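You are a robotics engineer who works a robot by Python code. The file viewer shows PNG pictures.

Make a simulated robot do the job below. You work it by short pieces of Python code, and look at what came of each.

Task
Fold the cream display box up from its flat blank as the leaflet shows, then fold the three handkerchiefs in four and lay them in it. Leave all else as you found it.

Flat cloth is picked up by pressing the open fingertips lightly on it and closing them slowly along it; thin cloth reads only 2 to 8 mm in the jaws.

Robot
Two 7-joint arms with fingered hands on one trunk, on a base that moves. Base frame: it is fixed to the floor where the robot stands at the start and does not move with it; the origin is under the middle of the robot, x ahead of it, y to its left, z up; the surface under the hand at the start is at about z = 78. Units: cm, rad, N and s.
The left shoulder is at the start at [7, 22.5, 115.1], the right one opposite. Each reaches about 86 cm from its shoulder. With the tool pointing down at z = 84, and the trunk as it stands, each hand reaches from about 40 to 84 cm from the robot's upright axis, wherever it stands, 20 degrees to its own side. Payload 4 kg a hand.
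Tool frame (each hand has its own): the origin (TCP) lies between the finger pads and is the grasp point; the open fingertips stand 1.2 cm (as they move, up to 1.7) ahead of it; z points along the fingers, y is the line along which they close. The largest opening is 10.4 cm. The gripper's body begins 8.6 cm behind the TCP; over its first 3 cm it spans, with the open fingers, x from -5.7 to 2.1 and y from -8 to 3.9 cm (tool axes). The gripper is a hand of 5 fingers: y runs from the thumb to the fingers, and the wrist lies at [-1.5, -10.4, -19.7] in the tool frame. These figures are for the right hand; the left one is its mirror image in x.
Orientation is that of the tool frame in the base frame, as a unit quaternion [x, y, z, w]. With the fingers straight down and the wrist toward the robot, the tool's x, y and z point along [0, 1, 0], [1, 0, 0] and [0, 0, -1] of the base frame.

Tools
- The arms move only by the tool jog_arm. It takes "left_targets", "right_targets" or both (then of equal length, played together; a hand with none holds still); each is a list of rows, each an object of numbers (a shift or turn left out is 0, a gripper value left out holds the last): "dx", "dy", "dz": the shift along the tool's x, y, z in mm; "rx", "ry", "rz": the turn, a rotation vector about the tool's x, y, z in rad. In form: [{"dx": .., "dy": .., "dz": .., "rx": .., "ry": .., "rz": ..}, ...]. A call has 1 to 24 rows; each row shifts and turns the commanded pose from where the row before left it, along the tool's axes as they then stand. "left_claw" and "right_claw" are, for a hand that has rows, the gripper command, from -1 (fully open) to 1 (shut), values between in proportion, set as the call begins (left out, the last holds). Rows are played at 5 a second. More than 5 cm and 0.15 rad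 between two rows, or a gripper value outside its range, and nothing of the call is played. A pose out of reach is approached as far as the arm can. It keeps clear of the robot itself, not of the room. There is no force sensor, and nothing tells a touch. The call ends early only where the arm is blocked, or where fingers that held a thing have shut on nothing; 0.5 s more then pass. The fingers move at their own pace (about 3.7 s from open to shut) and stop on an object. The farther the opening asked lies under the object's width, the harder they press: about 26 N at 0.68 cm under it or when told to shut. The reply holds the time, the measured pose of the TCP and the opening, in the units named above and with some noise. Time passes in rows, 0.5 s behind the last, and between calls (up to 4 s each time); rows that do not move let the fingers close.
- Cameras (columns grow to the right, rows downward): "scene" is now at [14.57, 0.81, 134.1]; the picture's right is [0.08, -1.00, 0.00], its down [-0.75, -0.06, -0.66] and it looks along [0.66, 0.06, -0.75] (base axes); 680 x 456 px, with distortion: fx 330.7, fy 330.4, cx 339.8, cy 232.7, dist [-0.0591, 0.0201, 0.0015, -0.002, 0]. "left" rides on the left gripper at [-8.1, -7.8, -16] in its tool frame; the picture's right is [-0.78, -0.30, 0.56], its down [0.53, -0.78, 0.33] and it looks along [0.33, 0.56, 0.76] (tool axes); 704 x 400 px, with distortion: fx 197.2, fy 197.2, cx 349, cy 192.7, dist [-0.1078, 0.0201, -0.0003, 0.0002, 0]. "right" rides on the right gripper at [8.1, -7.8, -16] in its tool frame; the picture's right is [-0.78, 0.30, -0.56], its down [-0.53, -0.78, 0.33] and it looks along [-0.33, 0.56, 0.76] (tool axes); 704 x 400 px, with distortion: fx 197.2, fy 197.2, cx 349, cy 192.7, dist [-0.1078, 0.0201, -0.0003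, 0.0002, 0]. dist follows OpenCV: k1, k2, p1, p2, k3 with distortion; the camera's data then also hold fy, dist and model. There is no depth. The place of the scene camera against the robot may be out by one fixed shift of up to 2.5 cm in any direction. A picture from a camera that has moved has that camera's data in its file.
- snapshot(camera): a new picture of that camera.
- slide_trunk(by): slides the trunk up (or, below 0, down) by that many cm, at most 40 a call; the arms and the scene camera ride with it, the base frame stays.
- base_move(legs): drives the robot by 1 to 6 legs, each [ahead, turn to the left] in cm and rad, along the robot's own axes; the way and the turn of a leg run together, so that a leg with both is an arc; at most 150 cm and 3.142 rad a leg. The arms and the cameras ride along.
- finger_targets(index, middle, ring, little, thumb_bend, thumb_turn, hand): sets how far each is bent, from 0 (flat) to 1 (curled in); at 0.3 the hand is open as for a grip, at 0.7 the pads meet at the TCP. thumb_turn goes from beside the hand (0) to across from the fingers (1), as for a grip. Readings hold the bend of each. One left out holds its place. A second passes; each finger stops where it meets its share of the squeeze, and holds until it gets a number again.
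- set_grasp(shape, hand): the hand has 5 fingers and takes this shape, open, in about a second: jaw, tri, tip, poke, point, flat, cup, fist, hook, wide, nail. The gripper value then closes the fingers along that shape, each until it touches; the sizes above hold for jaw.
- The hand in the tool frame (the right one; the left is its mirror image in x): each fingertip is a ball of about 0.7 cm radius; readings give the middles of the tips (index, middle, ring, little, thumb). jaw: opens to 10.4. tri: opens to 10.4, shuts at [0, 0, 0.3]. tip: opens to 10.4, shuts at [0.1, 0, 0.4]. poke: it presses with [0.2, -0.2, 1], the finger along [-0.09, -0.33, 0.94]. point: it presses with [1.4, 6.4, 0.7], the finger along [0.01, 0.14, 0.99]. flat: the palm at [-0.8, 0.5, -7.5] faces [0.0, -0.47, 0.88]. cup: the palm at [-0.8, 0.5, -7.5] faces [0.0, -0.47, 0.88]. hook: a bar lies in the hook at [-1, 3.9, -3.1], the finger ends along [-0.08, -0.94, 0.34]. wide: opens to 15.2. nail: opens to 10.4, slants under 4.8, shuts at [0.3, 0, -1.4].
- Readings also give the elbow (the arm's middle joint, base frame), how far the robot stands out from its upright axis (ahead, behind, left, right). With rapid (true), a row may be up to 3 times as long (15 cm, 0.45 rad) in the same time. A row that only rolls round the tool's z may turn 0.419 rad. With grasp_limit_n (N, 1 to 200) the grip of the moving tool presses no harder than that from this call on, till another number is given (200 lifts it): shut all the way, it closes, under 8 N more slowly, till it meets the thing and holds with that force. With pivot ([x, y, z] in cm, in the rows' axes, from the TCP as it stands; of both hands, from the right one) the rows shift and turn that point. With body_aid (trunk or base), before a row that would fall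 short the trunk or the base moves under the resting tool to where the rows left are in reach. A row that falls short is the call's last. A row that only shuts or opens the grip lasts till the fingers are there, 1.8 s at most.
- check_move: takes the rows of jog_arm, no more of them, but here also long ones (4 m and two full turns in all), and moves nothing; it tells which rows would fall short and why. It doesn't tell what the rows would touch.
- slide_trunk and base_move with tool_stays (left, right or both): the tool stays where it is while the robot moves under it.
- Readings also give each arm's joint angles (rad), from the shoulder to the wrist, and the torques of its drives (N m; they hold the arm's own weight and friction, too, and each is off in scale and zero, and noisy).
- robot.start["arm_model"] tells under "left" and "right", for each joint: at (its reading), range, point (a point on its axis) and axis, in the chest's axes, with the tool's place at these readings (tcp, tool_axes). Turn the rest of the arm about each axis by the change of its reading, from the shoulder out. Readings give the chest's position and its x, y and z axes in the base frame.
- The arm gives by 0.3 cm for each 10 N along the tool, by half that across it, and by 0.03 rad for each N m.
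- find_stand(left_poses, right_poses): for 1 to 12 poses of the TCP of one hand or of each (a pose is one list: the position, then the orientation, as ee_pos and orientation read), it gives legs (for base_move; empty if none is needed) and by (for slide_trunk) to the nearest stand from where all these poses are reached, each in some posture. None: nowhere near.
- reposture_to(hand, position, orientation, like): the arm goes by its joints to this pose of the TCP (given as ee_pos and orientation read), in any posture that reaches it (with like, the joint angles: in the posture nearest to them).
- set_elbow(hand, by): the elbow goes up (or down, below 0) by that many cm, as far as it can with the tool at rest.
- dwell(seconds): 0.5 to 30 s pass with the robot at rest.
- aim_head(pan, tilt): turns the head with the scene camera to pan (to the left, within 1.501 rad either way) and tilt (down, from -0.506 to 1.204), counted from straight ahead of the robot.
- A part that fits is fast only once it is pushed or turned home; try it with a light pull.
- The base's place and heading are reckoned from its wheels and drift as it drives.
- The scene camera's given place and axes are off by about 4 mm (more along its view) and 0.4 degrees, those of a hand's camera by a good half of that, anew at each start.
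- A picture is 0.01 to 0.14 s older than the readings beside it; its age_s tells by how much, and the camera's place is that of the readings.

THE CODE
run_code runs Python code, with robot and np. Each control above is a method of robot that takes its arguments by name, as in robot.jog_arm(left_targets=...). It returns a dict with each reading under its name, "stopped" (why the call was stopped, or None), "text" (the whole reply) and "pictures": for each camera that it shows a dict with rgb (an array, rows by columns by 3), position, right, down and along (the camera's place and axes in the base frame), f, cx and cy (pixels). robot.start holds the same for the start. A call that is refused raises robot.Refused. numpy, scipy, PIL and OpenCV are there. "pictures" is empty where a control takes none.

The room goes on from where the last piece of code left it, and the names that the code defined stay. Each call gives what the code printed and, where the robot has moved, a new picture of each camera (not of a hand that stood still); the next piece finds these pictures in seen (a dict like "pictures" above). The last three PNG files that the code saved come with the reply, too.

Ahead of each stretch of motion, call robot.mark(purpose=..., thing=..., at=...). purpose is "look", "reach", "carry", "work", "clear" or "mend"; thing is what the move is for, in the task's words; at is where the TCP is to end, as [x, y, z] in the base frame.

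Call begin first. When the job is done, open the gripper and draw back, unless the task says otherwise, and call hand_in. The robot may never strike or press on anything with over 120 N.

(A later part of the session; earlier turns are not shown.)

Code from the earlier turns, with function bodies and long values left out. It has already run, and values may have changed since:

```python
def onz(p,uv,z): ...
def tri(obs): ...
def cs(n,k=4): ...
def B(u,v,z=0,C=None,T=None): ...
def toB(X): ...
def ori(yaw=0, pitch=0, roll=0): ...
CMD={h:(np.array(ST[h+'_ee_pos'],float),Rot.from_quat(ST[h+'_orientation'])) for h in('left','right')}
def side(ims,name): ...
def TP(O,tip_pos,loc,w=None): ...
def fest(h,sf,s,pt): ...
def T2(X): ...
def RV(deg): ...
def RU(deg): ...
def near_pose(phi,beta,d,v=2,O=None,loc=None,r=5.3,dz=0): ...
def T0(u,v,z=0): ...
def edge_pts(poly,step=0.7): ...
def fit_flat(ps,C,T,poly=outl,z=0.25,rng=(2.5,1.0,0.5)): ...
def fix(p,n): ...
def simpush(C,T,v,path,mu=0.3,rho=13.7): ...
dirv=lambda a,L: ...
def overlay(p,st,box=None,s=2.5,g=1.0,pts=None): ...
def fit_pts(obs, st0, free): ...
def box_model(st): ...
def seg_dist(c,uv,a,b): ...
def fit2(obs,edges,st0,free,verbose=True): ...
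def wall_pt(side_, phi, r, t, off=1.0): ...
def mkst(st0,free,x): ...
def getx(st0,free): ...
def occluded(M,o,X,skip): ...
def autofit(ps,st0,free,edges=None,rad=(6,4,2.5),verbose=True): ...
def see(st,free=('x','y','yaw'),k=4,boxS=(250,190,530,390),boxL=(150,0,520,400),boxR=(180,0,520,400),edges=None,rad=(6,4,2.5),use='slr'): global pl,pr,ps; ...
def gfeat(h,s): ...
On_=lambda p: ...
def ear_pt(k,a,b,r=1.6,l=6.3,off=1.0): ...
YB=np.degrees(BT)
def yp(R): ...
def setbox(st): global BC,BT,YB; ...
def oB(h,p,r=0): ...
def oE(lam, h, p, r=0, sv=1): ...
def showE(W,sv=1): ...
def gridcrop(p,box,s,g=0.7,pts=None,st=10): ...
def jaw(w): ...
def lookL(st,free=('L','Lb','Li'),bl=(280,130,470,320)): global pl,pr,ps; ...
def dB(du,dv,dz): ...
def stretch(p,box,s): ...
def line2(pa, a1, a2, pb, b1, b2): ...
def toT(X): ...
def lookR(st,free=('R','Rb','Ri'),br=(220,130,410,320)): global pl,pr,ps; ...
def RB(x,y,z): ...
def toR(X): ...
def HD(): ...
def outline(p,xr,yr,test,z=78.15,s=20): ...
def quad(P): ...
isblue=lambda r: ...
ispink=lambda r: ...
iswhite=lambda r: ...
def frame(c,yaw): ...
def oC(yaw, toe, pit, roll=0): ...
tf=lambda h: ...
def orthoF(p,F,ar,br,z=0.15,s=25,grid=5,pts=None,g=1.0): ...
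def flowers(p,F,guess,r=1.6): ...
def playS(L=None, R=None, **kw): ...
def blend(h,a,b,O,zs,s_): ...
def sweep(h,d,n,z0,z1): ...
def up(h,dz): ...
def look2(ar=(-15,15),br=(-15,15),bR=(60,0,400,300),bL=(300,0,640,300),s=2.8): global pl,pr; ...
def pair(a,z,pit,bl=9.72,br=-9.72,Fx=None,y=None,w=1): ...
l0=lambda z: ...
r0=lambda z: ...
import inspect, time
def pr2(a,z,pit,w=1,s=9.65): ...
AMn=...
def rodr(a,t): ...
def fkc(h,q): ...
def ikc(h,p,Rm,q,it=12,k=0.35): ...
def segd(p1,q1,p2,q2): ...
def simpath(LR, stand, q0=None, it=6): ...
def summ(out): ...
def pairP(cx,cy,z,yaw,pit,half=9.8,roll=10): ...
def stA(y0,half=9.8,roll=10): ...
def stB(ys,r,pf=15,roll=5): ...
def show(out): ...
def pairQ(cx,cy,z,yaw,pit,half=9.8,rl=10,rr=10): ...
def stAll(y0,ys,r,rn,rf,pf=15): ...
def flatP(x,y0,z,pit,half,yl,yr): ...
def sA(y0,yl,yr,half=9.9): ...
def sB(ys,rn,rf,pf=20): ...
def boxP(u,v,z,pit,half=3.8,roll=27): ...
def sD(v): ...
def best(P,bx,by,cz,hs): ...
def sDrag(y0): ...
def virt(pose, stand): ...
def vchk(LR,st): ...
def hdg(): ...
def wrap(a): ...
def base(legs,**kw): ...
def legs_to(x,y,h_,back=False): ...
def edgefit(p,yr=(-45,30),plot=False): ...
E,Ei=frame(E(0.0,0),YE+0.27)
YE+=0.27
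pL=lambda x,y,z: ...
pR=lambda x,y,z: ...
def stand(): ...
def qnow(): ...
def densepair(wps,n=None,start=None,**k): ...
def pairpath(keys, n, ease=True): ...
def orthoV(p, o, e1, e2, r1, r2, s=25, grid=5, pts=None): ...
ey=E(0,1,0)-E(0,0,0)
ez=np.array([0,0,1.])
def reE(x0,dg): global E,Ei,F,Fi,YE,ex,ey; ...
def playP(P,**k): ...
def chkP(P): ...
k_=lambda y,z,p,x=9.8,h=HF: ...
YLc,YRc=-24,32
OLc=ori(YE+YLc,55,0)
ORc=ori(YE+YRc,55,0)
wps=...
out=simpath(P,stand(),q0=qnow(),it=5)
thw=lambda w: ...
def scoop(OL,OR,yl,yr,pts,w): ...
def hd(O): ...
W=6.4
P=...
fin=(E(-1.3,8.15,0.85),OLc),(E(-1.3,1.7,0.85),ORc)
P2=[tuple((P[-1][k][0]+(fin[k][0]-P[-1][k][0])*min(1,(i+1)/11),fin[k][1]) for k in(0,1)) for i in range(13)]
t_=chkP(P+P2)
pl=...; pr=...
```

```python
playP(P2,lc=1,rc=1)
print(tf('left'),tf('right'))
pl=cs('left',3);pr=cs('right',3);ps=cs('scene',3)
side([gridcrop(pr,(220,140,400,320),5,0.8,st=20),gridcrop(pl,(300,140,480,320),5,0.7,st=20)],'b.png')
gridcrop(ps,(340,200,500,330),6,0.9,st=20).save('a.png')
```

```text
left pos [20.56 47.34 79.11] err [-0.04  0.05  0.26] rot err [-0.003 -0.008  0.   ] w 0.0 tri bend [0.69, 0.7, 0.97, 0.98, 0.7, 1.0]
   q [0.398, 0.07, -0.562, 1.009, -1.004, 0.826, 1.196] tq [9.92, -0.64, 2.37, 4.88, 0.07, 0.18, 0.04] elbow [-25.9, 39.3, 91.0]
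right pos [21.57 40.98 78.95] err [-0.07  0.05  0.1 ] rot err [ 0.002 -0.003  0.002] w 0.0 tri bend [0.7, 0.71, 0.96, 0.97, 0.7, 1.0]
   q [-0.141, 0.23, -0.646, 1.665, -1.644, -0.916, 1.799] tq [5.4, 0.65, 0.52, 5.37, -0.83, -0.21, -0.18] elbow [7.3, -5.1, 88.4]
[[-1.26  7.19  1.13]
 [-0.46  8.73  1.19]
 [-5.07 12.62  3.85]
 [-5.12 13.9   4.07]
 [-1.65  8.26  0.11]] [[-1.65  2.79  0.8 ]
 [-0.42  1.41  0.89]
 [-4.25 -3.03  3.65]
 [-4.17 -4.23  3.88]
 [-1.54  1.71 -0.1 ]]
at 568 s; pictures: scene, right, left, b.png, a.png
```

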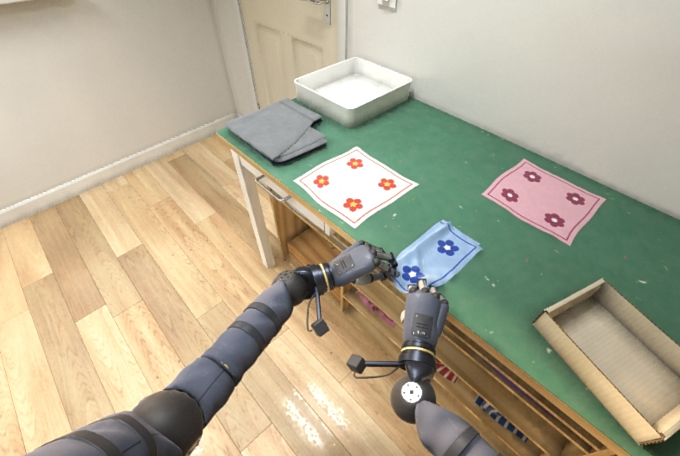

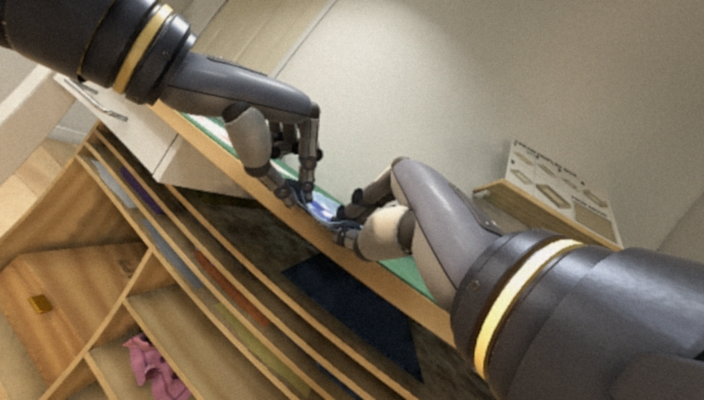

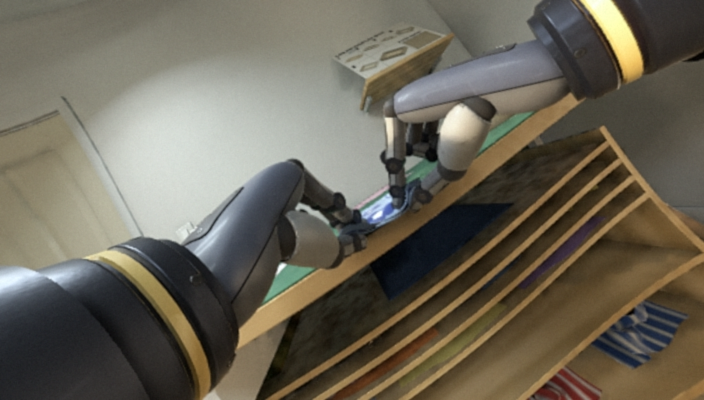

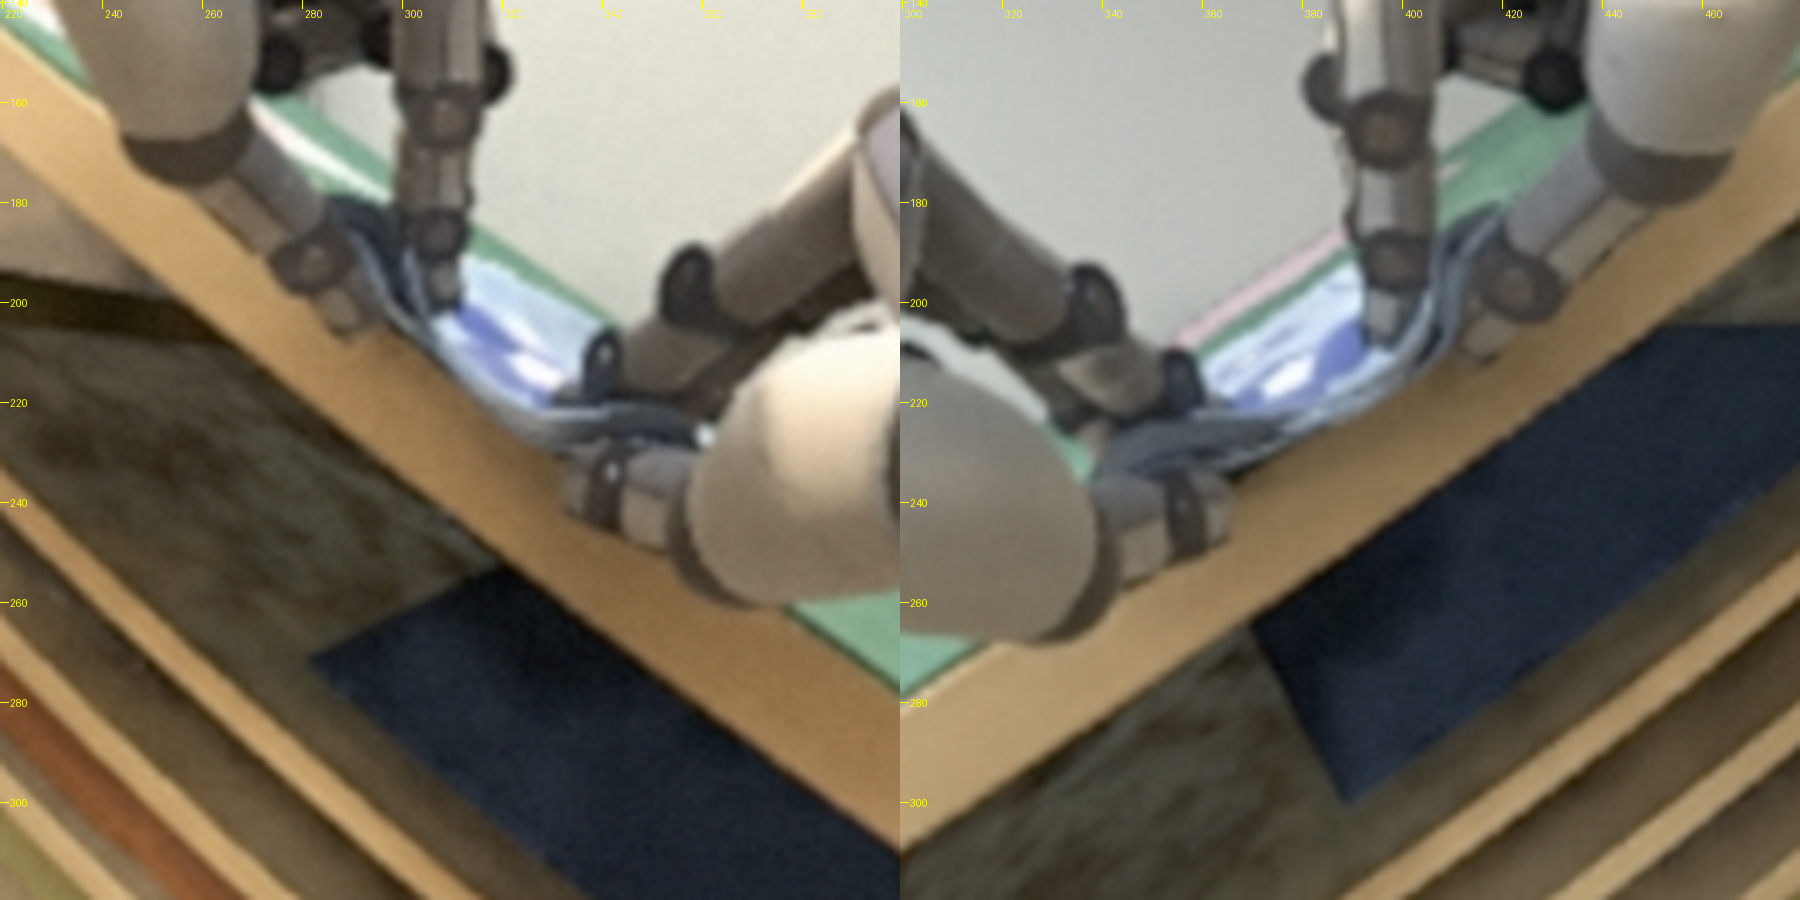

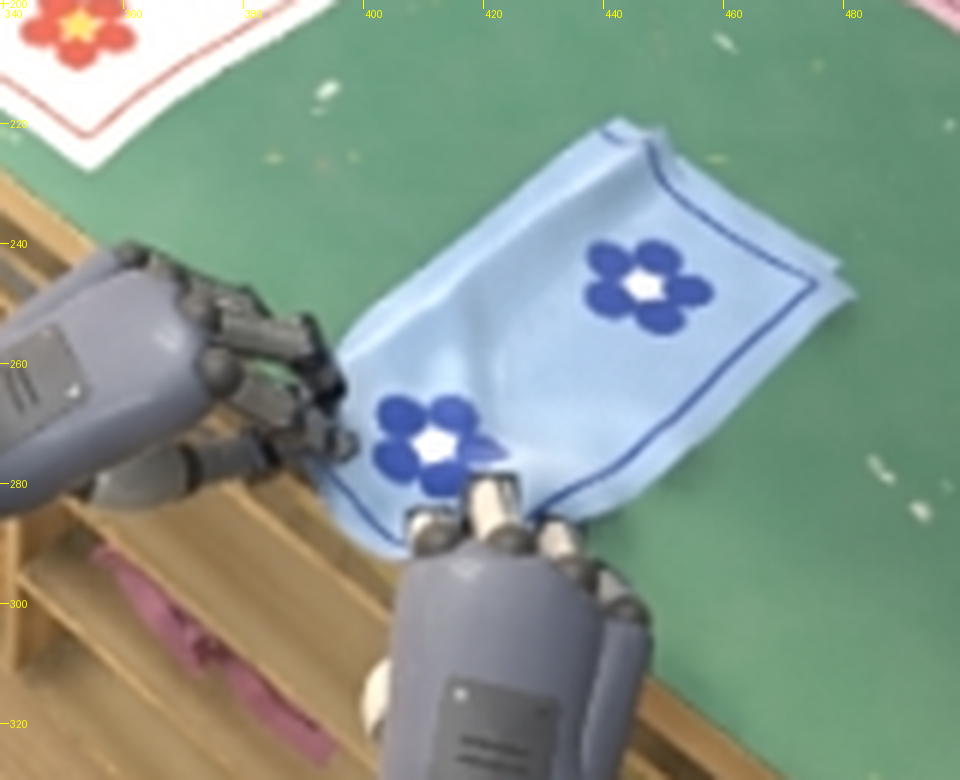

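```python
HC=3.3
st=stand(); bc=Ei(B(-5,-3.8,0)); print('box point',bc.round(1),'box yaw in E',YB-YE)
dth=-46.0
def rotE(x,y,a):
    c,s=np.cos(np.radians(a)),np.sin(np.radians(a)); d=np.array([x,y])-st[:2]; return np.array(st[:2])+[c*d[0]-s*d[1],s*d[0]+c*d[1]]
pre=rotE(bc[0],bc[1],-dth); yw=YB-YE-dth; print(pre,yw)
wps=[((E(0,8.3,7),ori(YE-16,46,-11)),(E(0,1.7,7),ori(YE+23,45,13))),pairQ(2.5,5.2,18,8,28,HC,25,29),pairQ(pre[0],pre[1],31,yw,8,HC,27,29)]
P=densepair(wps); out=simpath(P,st,q0=qnow(),it=5); print(len(P),summ(out)); t_=chkP(P); print(t_)
def boxK(u,v,z,pit,h=HC):
    c=Ei(B(u,v,0)); return (c[0],c[1],z,YB-YE,pit,h,27,29)
KD=[boxK(-5,-3.8,31,8),boxK(-6,-3.8,24,5),boxK(8.5,-3.8,9,5),boxK(-1.5,-3.8,5.3,20),boxK(-5,-3.8,8,20)]
o2=simpath(pairpath(KD,None),(st[0],st[1],st[2]+dth,st[3]),q0={h:out[-1][h]['q'] for h in AMn},it=5); print(summ(o2)); show(o2[::6])
```

```text
box point [  7.5 -35.5   0. ] box yaw in E -20.752479756869036
[-0.81537596  6.69599091] 25.247520243130964
12 {'err': np.float64(0.27), 'mg': np.float64(0.18), 'arm': np.float64(23.9), 'trunk': np.float64(30.5), 'tab': np.float64(12.7)}
every row is in reach
{'err': np.float64(0.0), 'mg': np.float64(0.22), 'arm': np.float64(24.4), 'trunk': np.float64(36.1), 'tab': np.float64(15.9)}
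l e0.0 m0.53(j2) [ 0.9  0.1 -0.7  1.8  0.7 -1.5  0.8] el[-12.   1.  24.] | r e0.0 m0.22(j4) [ 0.9  0.7 -0.7  2.3  0.6 -1.6  1.5] el[-19. -68.  28.] arm24 tr42 tab24
l e0.0 m0.46(j2) [ 0.8  0.1 -0.7  1.4  0.7 -1.1  0.6] el[-15.  -1.  21.] | r e0.0 m0.53(j4) [ 0.6  0.8 -0.8  2.   0.4 -1.2  1.4] el[-24. -68.  23.] arm24 tr40 tab21
l e0.0 m0.46(j2) [ 0.7  0.1 -0.8  1.2  0.6 -0.7  0.4] el[-18.  -1.  18.] | r e0.0 m0.71(j4) [ 0.4  0.7 -0.8  1.8  0.  -0.8  1.5] el[-27. -66.  19.] arm24 tr37 tab18
at 568 s; pictures: scene
```

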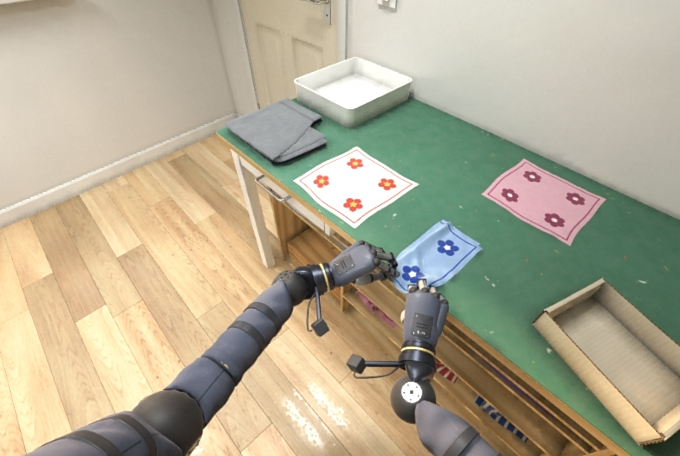

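```python
P=densepair(wps,18)
robot.mark(purpose='carry',thing='blue handkerchief',at=list(B(-5,-7,31)))
playP(P)
pl=cs('left',1);pr=cs('right',1);ps=cs('scene',1)
side([gridcrop(pr,(180,140,420,380),3,0.8,st=20),gridcrop(pl,(280,140,520,380),3,0.7,st=20),gridcrop(ps,(260,100,500,340),3,0.9,st=20)],'b.png')
```

```text
left pos [ 19.35  48.69 109.  ] err [-0.09  0.03  0.  ] rot err [ 0.     0.001 -0.005] w 0.0 tri bend [0.7, 0.71, 1.0, 1.0, 0.7, 1.0]
   q [1.546, 0.464, -1.435, 1.792, 1.1, -0.915, 1.23] tq [15.95, 0.15, 8.32, 0.28, -0.29, 0.84, 0.07] elbow [-26.4, 59.1, 120.4]
right pos [ 23.2   43.17 109.12] err [ 0.02 -0.05  0.12] rot err [-0.002  0.002 -0.001] w 0.0 tri bend [0.7, 0.71, 1.0, 1.0, 0.7, 1.0]
   q [0.641, 0.26, -0.241, 2.285, 0.309, -1.904, 0.977] tq [14.83, 2.42, 2.32, 2.35, -0.39, 0.96, -0.17] elbow [22.2, 13.4, 96.4]
at 573 s; pictures: scene, right, left
```

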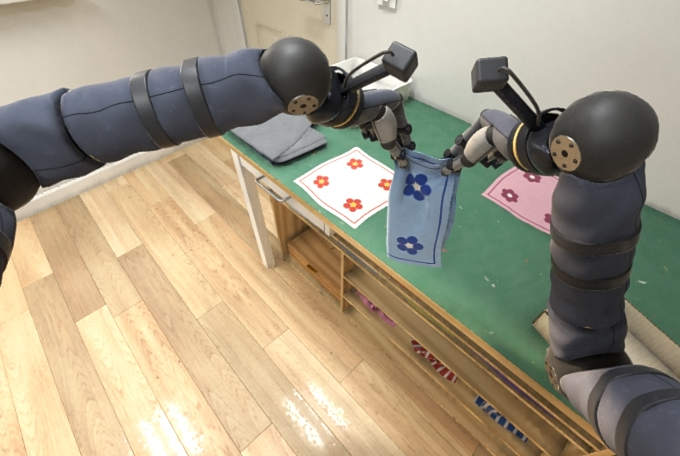

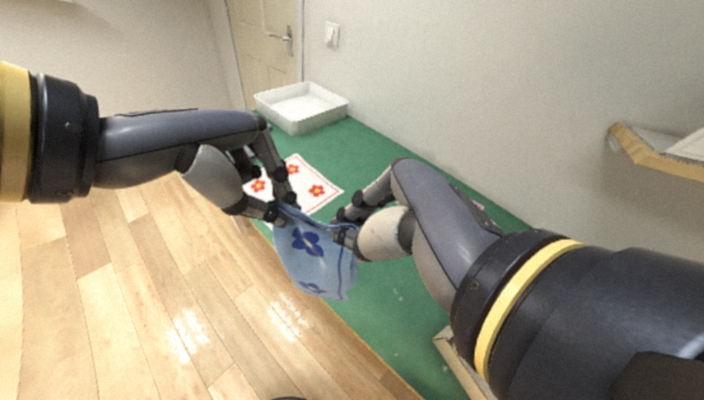

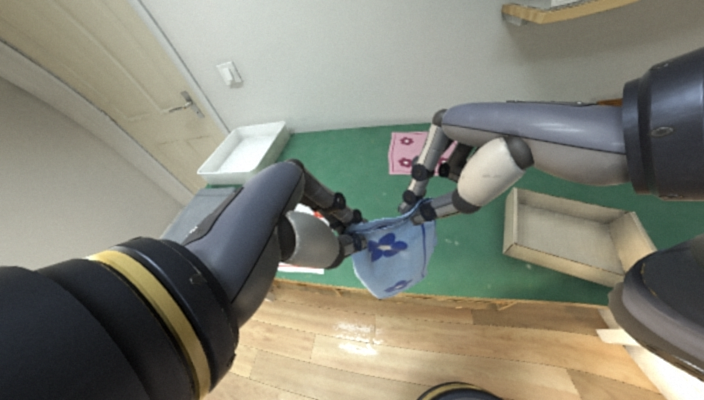

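```python
base([[0,np.radians(-46)]])
cs('scene',4);ps=cs('scene',4);pl=cs('left',4);pr=cs('right',4)
for p in(ps,pl,pr): print(edgefit(p,(-60,10)))
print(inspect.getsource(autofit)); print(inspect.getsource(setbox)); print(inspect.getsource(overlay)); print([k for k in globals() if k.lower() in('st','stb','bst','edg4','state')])
side([orthoF(p,B,(-14,14),(-17,17),z=5.5,s=19) for p in(ps,pl,pr)],'a.png')
```

```text
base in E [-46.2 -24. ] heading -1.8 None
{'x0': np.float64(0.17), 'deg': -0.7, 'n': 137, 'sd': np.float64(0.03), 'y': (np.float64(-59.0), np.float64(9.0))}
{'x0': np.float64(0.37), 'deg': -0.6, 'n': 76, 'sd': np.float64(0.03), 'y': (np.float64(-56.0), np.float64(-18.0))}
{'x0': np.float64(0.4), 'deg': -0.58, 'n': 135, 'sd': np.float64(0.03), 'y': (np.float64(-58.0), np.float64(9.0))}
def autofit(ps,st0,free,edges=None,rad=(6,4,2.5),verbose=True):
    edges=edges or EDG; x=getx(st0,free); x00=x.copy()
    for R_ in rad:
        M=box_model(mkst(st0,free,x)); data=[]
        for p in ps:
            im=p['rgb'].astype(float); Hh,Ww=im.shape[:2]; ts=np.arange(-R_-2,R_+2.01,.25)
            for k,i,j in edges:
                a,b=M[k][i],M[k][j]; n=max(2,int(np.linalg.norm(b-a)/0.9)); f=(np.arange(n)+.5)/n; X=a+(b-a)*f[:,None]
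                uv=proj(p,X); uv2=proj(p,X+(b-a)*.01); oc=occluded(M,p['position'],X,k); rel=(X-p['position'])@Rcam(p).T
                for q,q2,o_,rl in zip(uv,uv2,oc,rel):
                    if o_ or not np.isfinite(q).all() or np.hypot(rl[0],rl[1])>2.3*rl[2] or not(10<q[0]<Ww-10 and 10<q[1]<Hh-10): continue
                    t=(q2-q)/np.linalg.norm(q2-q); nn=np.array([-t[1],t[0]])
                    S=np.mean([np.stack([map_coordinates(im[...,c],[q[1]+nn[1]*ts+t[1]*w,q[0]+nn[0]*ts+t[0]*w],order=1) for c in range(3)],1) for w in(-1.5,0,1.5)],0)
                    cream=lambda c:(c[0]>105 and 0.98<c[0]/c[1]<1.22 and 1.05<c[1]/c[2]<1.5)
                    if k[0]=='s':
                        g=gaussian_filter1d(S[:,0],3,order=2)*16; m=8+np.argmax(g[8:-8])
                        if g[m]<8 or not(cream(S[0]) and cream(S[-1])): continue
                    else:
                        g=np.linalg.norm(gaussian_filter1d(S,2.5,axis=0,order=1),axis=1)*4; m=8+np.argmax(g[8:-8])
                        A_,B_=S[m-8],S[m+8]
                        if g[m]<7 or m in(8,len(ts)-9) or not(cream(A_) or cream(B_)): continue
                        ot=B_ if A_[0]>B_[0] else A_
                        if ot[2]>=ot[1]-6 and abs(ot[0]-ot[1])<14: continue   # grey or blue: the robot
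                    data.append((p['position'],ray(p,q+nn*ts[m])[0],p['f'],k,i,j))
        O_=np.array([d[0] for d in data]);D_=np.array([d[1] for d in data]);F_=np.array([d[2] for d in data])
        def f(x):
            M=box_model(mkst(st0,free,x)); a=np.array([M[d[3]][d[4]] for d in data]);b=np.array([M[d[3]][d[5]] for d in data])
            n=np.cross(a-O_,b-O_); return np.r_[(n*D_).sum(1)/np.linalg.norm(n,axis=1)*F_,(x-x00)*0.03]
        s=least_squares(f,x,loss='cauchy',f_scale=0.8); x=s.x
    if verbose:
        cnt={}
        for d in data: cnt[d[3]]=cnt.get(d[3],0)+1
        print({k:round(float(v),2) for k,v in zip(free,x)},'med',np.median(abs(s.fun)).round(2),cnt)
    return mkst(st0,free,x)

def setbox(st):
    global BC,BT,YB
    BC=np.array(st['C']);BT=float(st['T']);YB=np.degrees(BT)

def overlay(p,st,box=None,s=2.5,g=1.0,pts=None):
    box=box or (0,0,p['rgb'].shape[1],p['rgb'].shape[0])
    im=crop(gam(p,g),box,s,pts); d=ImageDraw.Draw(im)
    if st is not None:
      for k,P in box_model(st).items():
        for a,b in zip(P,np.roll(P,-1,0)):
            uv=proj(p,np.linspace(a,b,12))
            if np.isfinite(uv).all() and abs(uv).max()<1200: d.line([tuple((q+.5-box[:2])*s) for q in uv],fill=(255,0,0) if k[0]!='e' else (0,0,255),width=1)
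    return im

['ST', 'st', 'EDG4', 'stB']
at 578 s; pictures: scene, right, left, a.png
```

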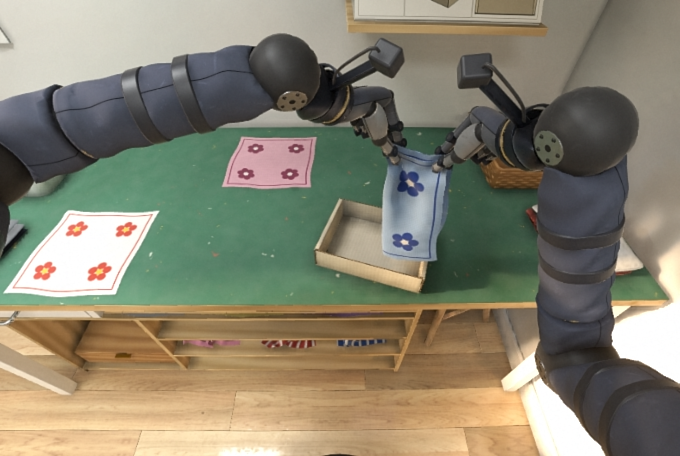

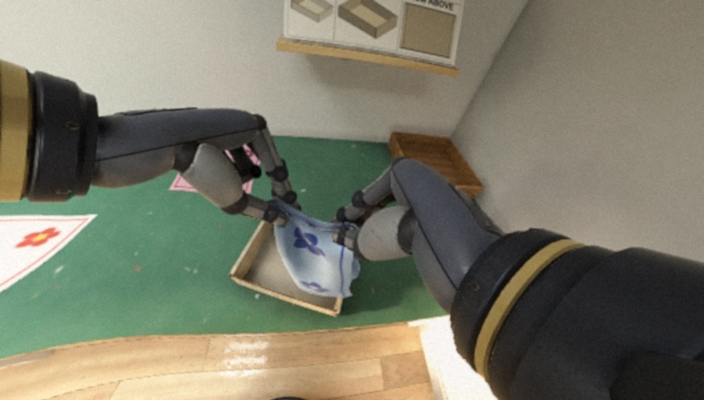

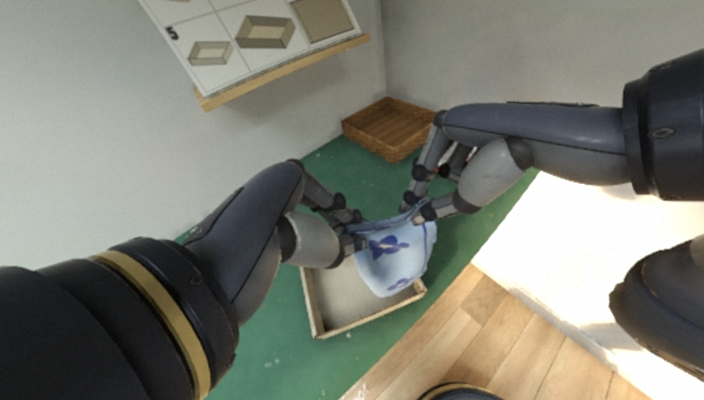

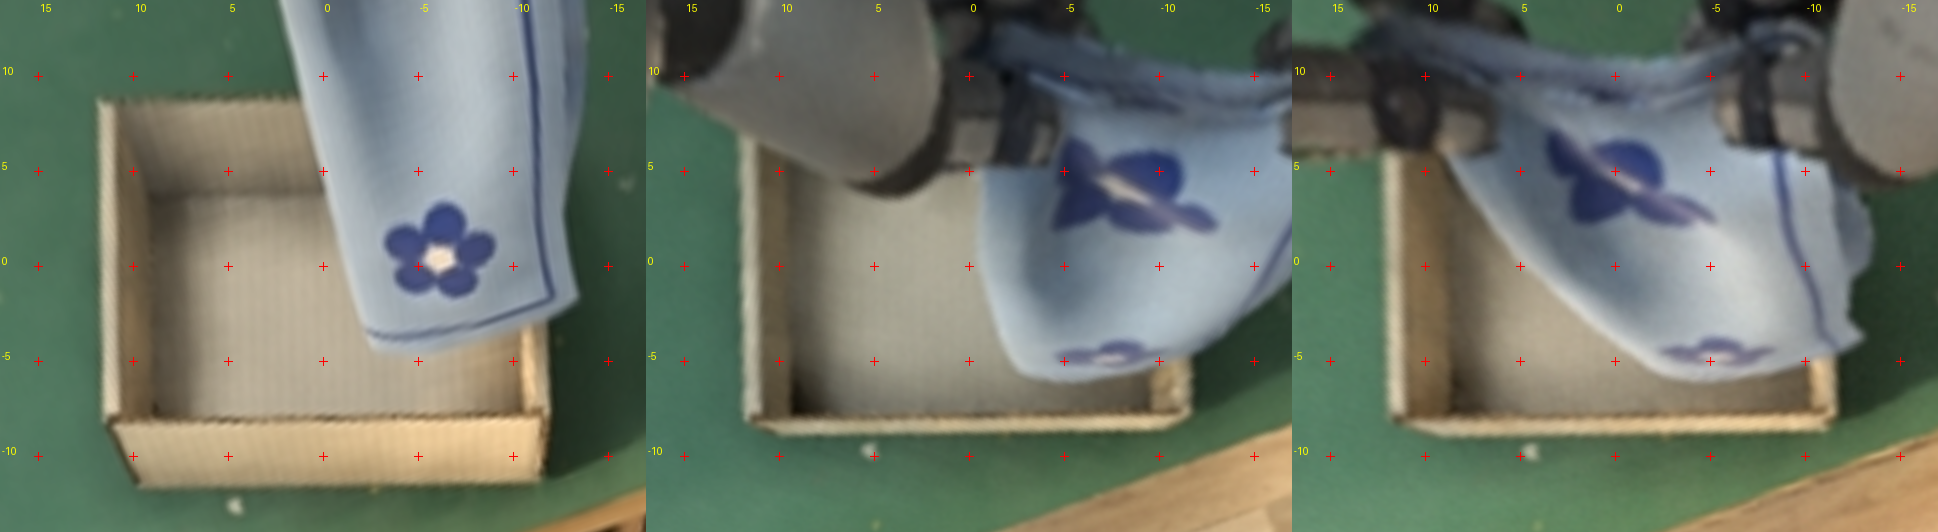

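```python
def Bi(X): 
    u,v=toB(X)[:2]; return np.array([u,v,X[2]-78])
print(Bi(CMD['left'][0]).round(1),Bi(CMD['right'][0]).round(1))
side([gridcrop(ps,(370,200,460,275),7,0.9,st=10),gridcrop(pr,(280,250,370,325),7,0.9,st=10),gridcrop(pl,(355,240,445,315),7,0.9,st=10)],'b.png')
```

```text
[-4.7 -1.9 31. ] [-4.9 -8.7 31. ]
at 578 s; pictures: b.png
```

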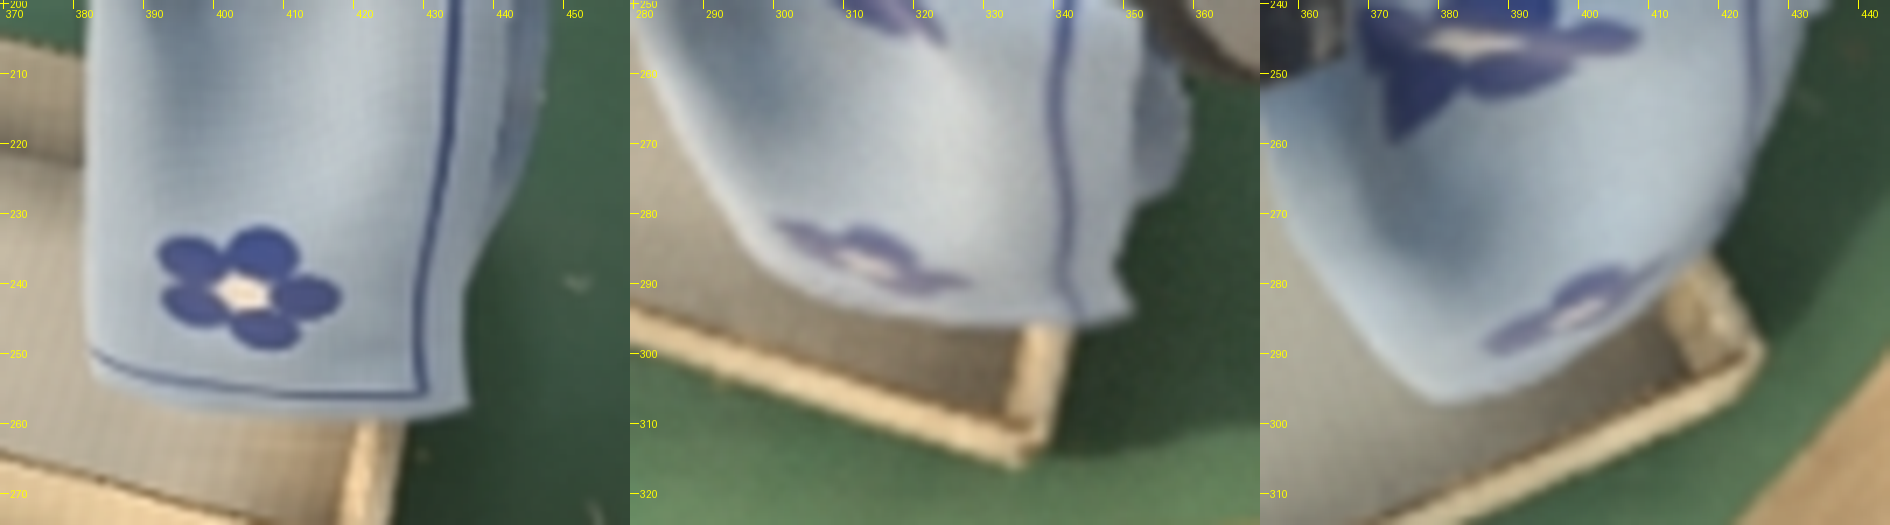

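```python
X,r=tri([(pr,np.array((313,287))),(pl,np.array((399.5,283.5)))]); print('low flower (hands)',Bi(X).round(1),r)
X,r=tri([(ps,np.array((404,241.5))),(pr,np.array((313,287))),(pl,np.array((399.5,283.5)))]); print('low flower (all)',Bi(X).round(1),r)
for nm,uv in[('closed',(383,254)),('open',(436.5,257.5)),('mid',(410,259))]:
    print(nm,[Bi(onz(ps,np.array(uv),78+z)[0]).round(1) for z in(8,9,10)])
```

```text
low flower (hands) [-7.  -6.1 14.8] [array([ 0.2, -0.4]), array([0.2, 0.4])]
low flower (all) [-6.8 -6.2 13.7] [array([-0.8, -0.5]), array([1.3, 0.1]), array([-0. ,  0.6])]
closed [array([-6.5, -2.9,  8. ]), array([-7.2, -3. ,  9. ]), array([-8. , -3.1, 10. ])]
open [array([ -3.7, -13.2,   8. ]), array([ -4.6, -13.1,   9. ]), array([ -5.4, -13. ,  10. ])]
mid [array([-5.9, -8.3,  8. ]), array([-6.7, -8.3,  9. ]), array([-7.5, -8.3, 10. ])]
at 578 s; pictures: none, as the robot has not moved
```

```python
reE(0.38,-0.6)
def curK(h=HC):
    l,r=Ei(CMD['left'][0]),Ei(CMD['right'][0]); d=l-r; c=(l+r)/2
    return c,np.degrees(np.arctan2(-d[0],d[1])),np.linalg.norm(d)/2
c,yw,hh=curK(); print(c,yw,hh)
VB=-2.0
K=[(c[0],c[1],c[2],yw,8,hh,27,29),boxK(-5.2,VB,28.8,8),boxK(-5.4,VB,24.2,6),boxK(-3.8,VB,22.3,4),boxK(0,VB,19.0,2),boxK(4.5,VB,14.2,2),boxK(7,VB,11.5,3)]
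P=pairpath(K,17); t_=chkP(P); print(t_,summ(simpath(P,stand(),q0=qnow(),it=5)))
robot.mark(purpose='carry',thing='blue handkerchief',at=list(P[-1][1][0]))
if t_.startswith('every'):
    playP(P)
    ps=cs('scene',4);pl=cs('left',4);pr=cs('right',4)
    side([orthoF(p,B,(-12,12),(-13,13),z=0.5,s=24,grid=2) for p in(ps,pl,pr)],'a.png')
```

```text
[  7.14706373 -36.86497005  31.025     ] -21.53794050149851 3.390232292926253
every row is in reach {'err': np.float64(0.05), 'mg': np.float64(0.24), 'arm': np.float64(24.4), 'trunk': np.float64(39.6), 'tab': np.float64(21.4)}
left pos [49.09  8.26 89.56] err [0.01 0.02 0.06] rot err [-0.004  0.001  0.004] w 0.0 tri bend [0.7, 0.72, 1.0, 1.0, 0.7, 1.0]
   q [1.271, 0.185, -1.525, 1.033, 1.302, -0.585, 0.696] tq [18.44, -0.55, 6.63, 2.5, 0.0, 1.04, 0.14] elbow [15.9, 39.6, 111.2]
right pos [47.75  1.84 89.5 ] err [-0.01  0.07  0.  ] rot err [0.002 0.003 0.003] w 0.0 tri bend [0.7, 0.71, 1.0, 1.0, 0.7, 1.0]
   q [0.48, 0.248, -0.279, 1.648, 0.302, -1.199, 0.812] tq [16.95, 2.1, 1.98, 6.19, -0.39, 0.91, -0.1] elbow [8.6, -18.6, 93.2]
at 583 s; pictures: scene, right, left, a.png
```

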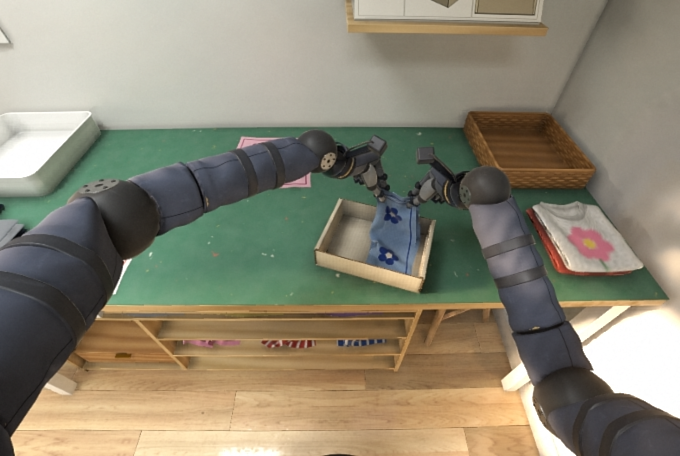

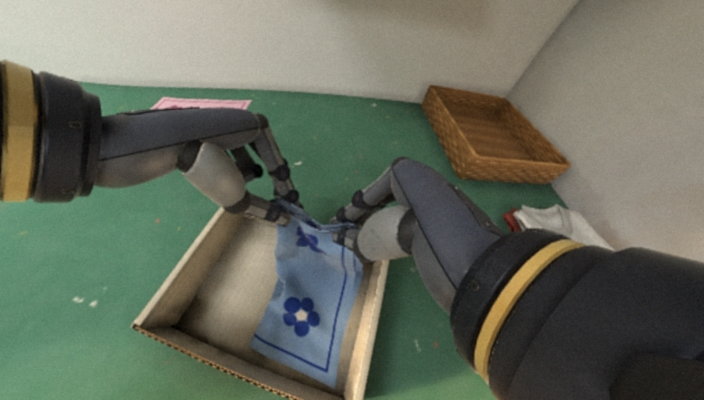

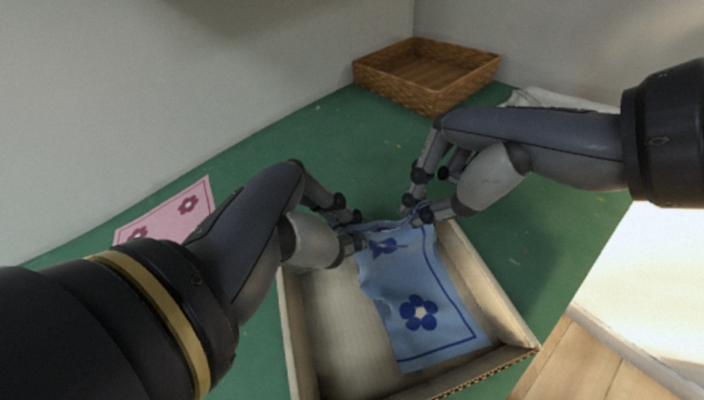

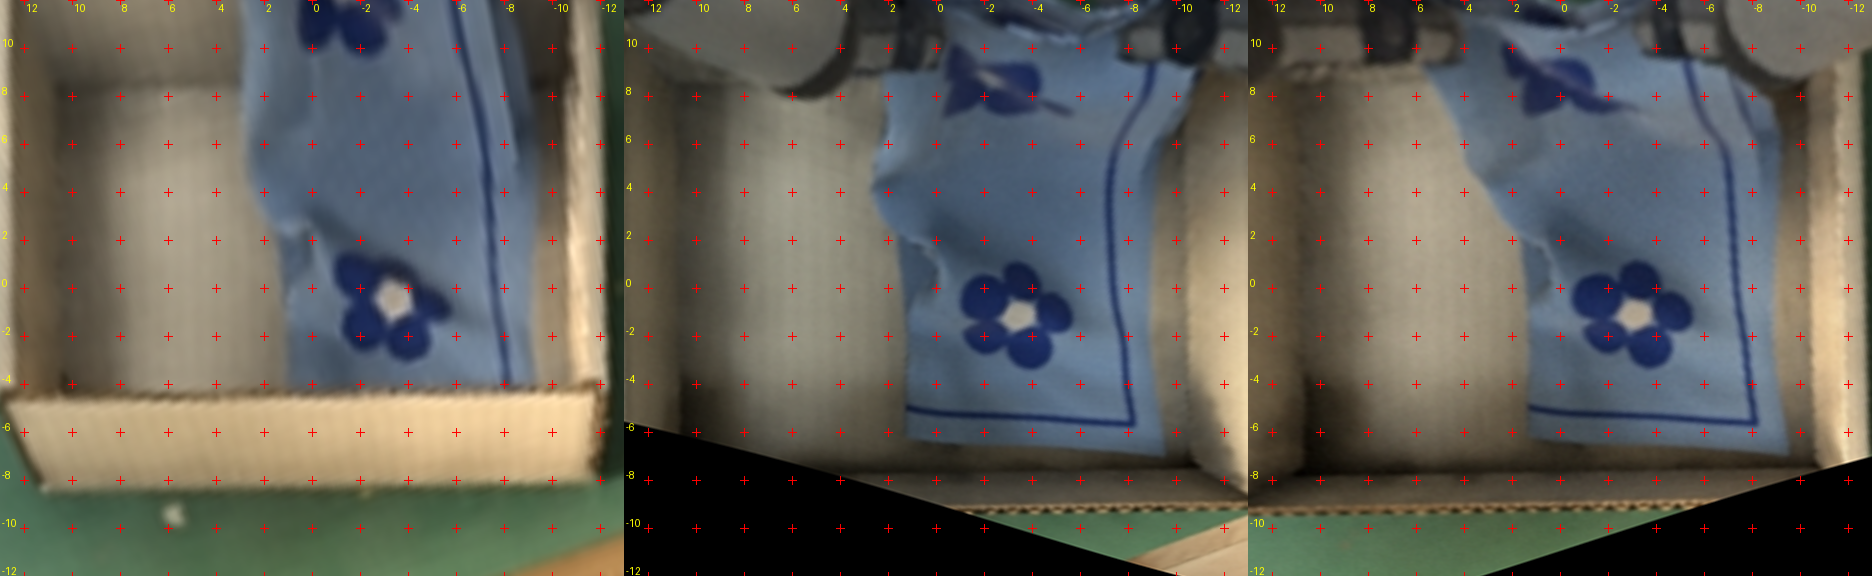

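```python
def bk(u,v,z,pit,dy=0,h=HC):
    k=list(boxK(u,v,z,pit,h)); k[3]+=dy; return tuple(k)
Pa=pairpath([boxK(7,VB,11.5,3),bk(8.8,-2.6,9.2,4)],4)
Pb=pairpath([bk(8.8,-2.6,9.2,4),bk(5.8,-3.1,9.0,8,-1),bk(2,-3.7,7.7,14,-3),bk(-0.4,-4.0,5.8,19,-4),bk(-1.3,-4.1,4.9,20,-4)],10)
t_=chkP(Pa+Pb); print(t_,summ(simpath(Pa+Pb,stand(),q0=qnow(),it=5)))
robot.mark(purpose='work',thing='blue handkerchief',at=list(Pb[-1][1][0]))
if t_.startswith('every'):
    playP(Pa+Pb)
    ps=cs('scene',4);pl=cs('left',4);pr=cs('right',4)
    side([orthoF(p,B,(-12,12),(-13,13),z=0.5,s=24,grid=2) for p in(ps,pl,pr)],'a.png')
    side([gridcrop(ps,(330,180,460,300),5,0.9,st=20),gridcrop(pr,(200,150,420,370),2.8,0.8,st=20),gridcrop(pl,(290,150,510,370),2.8,0.8,st=20)],'b.png')
```

```text
every row is in reach {'err': np.float64(0.04), 'mg': np.float64(0.33), 'arm': np.float64(24.4), 'trunk': np.float64(37.1), 'tab': np.float64(16.1)}
left pos [40.66  7.72 82.99] err [-0.09 -0.06  0.09] rot err [-0.001  0.004 -0.002] w 0.0 tri bend [0.7, 0.72, 1.0, 1.0, 0.7, 1.0]
   q [0.881, 0.375, -1.361, 1.431, 0.438, -0.387, 1.084] tq [14.56, -1.0, 7.32, 4.78, -0.22, 0.86, 0.14] elbow [8.3, 44.8, 101.1]
right pos [38.97  1.44 82.86] err [-0.02  0.02 -0.04] rot err [ 0.    -0.002  0.001] w 0.0 tri bend [0.7, 0.71, 1.0, 1.0, 0.7, 1.0]
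   q [0.009, 0.204, -0.304, 1.901, -0.192, -0.799, 0.965] tq [10.3, 1.83, 0.64, 7.01, -0.56, 1.0, -0.21] elbow [-5.8, -19.0, 88.4]
at 588 s; pictures: scene, right, left, a.png, b.png
```

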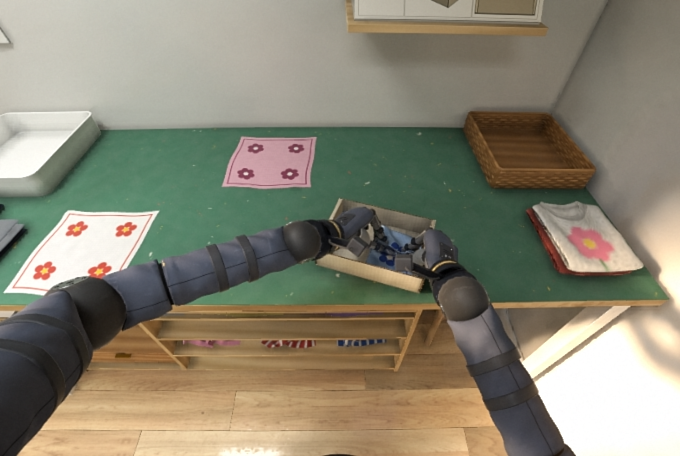

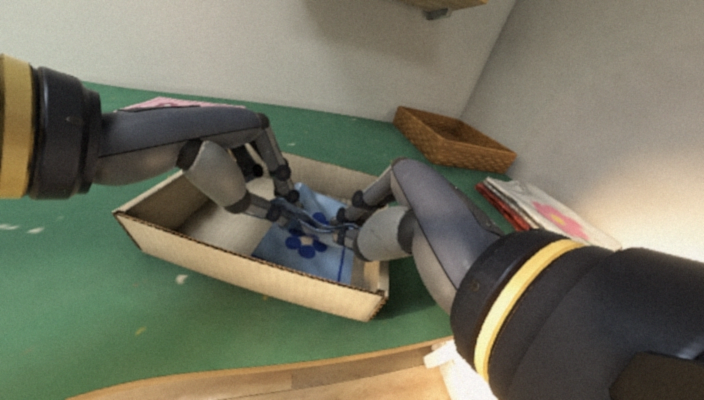

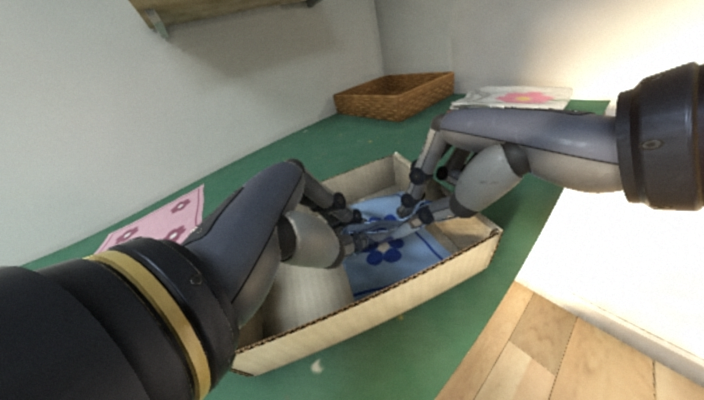

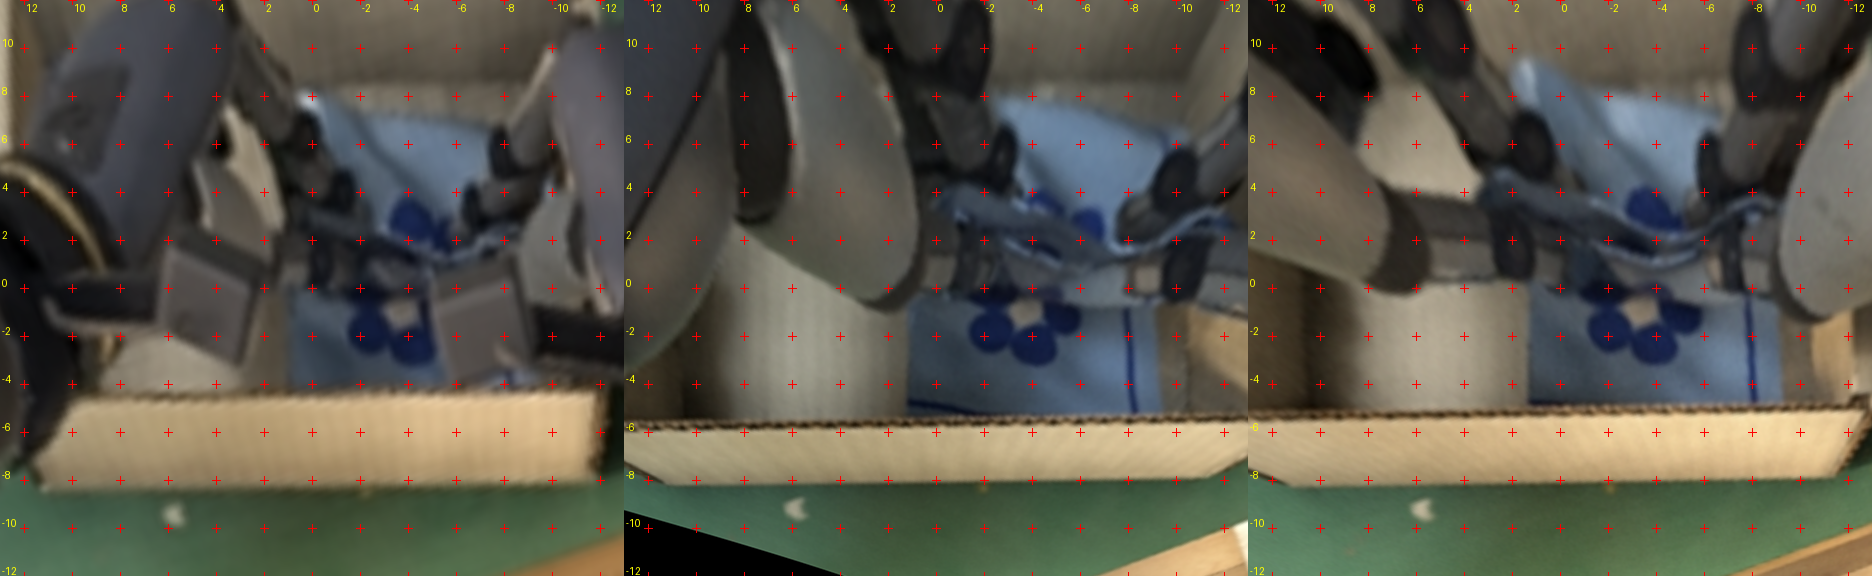

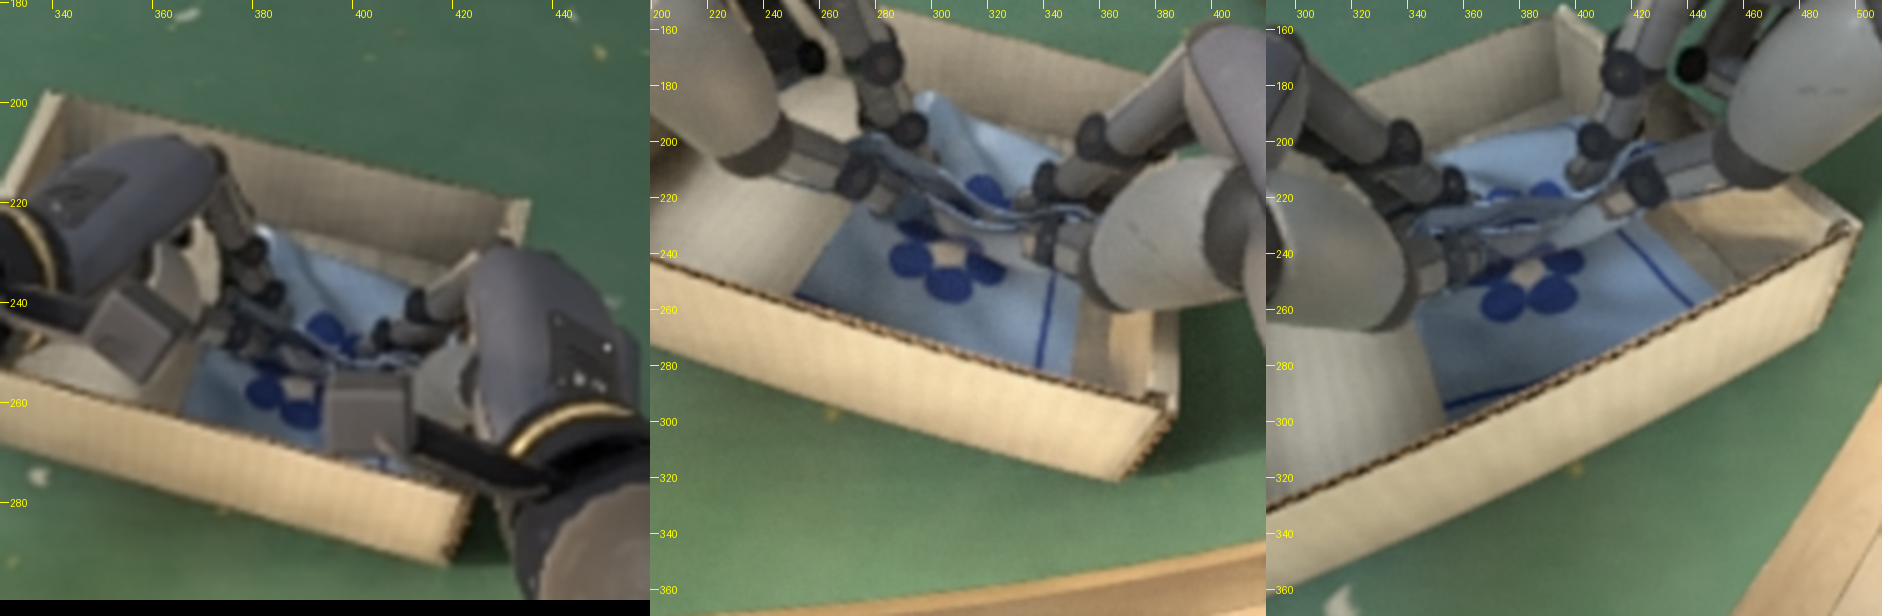

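```python
robot.mark(purpose='clear',thing='blue handkerchief',at=list(B(-6,-9,15)))
P=[pairQ(*bk(-1.8,-4.1,4.9,20,-4)),pairQ(*bk(-2.0,-4.1,5.0,20,-4)),pairQ(*bk(-2.2,-4.1,5.2,20,-4,3.35)),pairQ(*bk(-2.5,-4.1,5.5,20,-4,3.4)),pairQ(*bk(-3.2,-4.1,6.1,20,-4,3.5))]
P+=pairpath([bk(-3.2,-4.1,6.1,20,-4,3.5),bk(-5,-4,8.3,18,-3,4),bk(-6,-3,15,8,0,6.5)],6)
playP(P,lc=1-3/5.2,rc=1-3/5.2)
ps=cs('scene',4);pl=cs('left',4);pr=cs('right',4)
side([orthoF(p,B,(-12,12),(-13,13),z=1,s=24,grid=2) for p in(ps,pl,pr)],'a.png')
```

```text
left pos [36.65 12.95 93.06] err [-0.12 -0.03  0.06] rot err [-0.006 -0.005  0.004] w 3.13 tri bend [0.58, 0.58, 0.95, 0.96, 0.58, 1.0]
   q [1.079, 0.583, -1.335, 1.794, 0.775, -0.773, 1.117] tq [15.41, 1.21, 7.6, 3.03, -0.15, 0.99, 0.05] elbow [8.4, 51.1, 107.8]
right pos [34.14  0.34 93.05] err [-0.05  0.1   0.05] rot err [0.001 0.001 0.003] w 3.08 tri bend [0.58, 0.58, 0.95, 0.96, 0.58, 1.0]
   q [0.134, 0.3, -0.237, 2.236, 0.18, -1.367, 0.887] tq [10.63, 2.98, 1.85, 5.83, -0.34, 0.89, -0.26] elbow [-1.4, -21.7, 89.8]
at 590 s; pictures: scene, right, left, a.png
```

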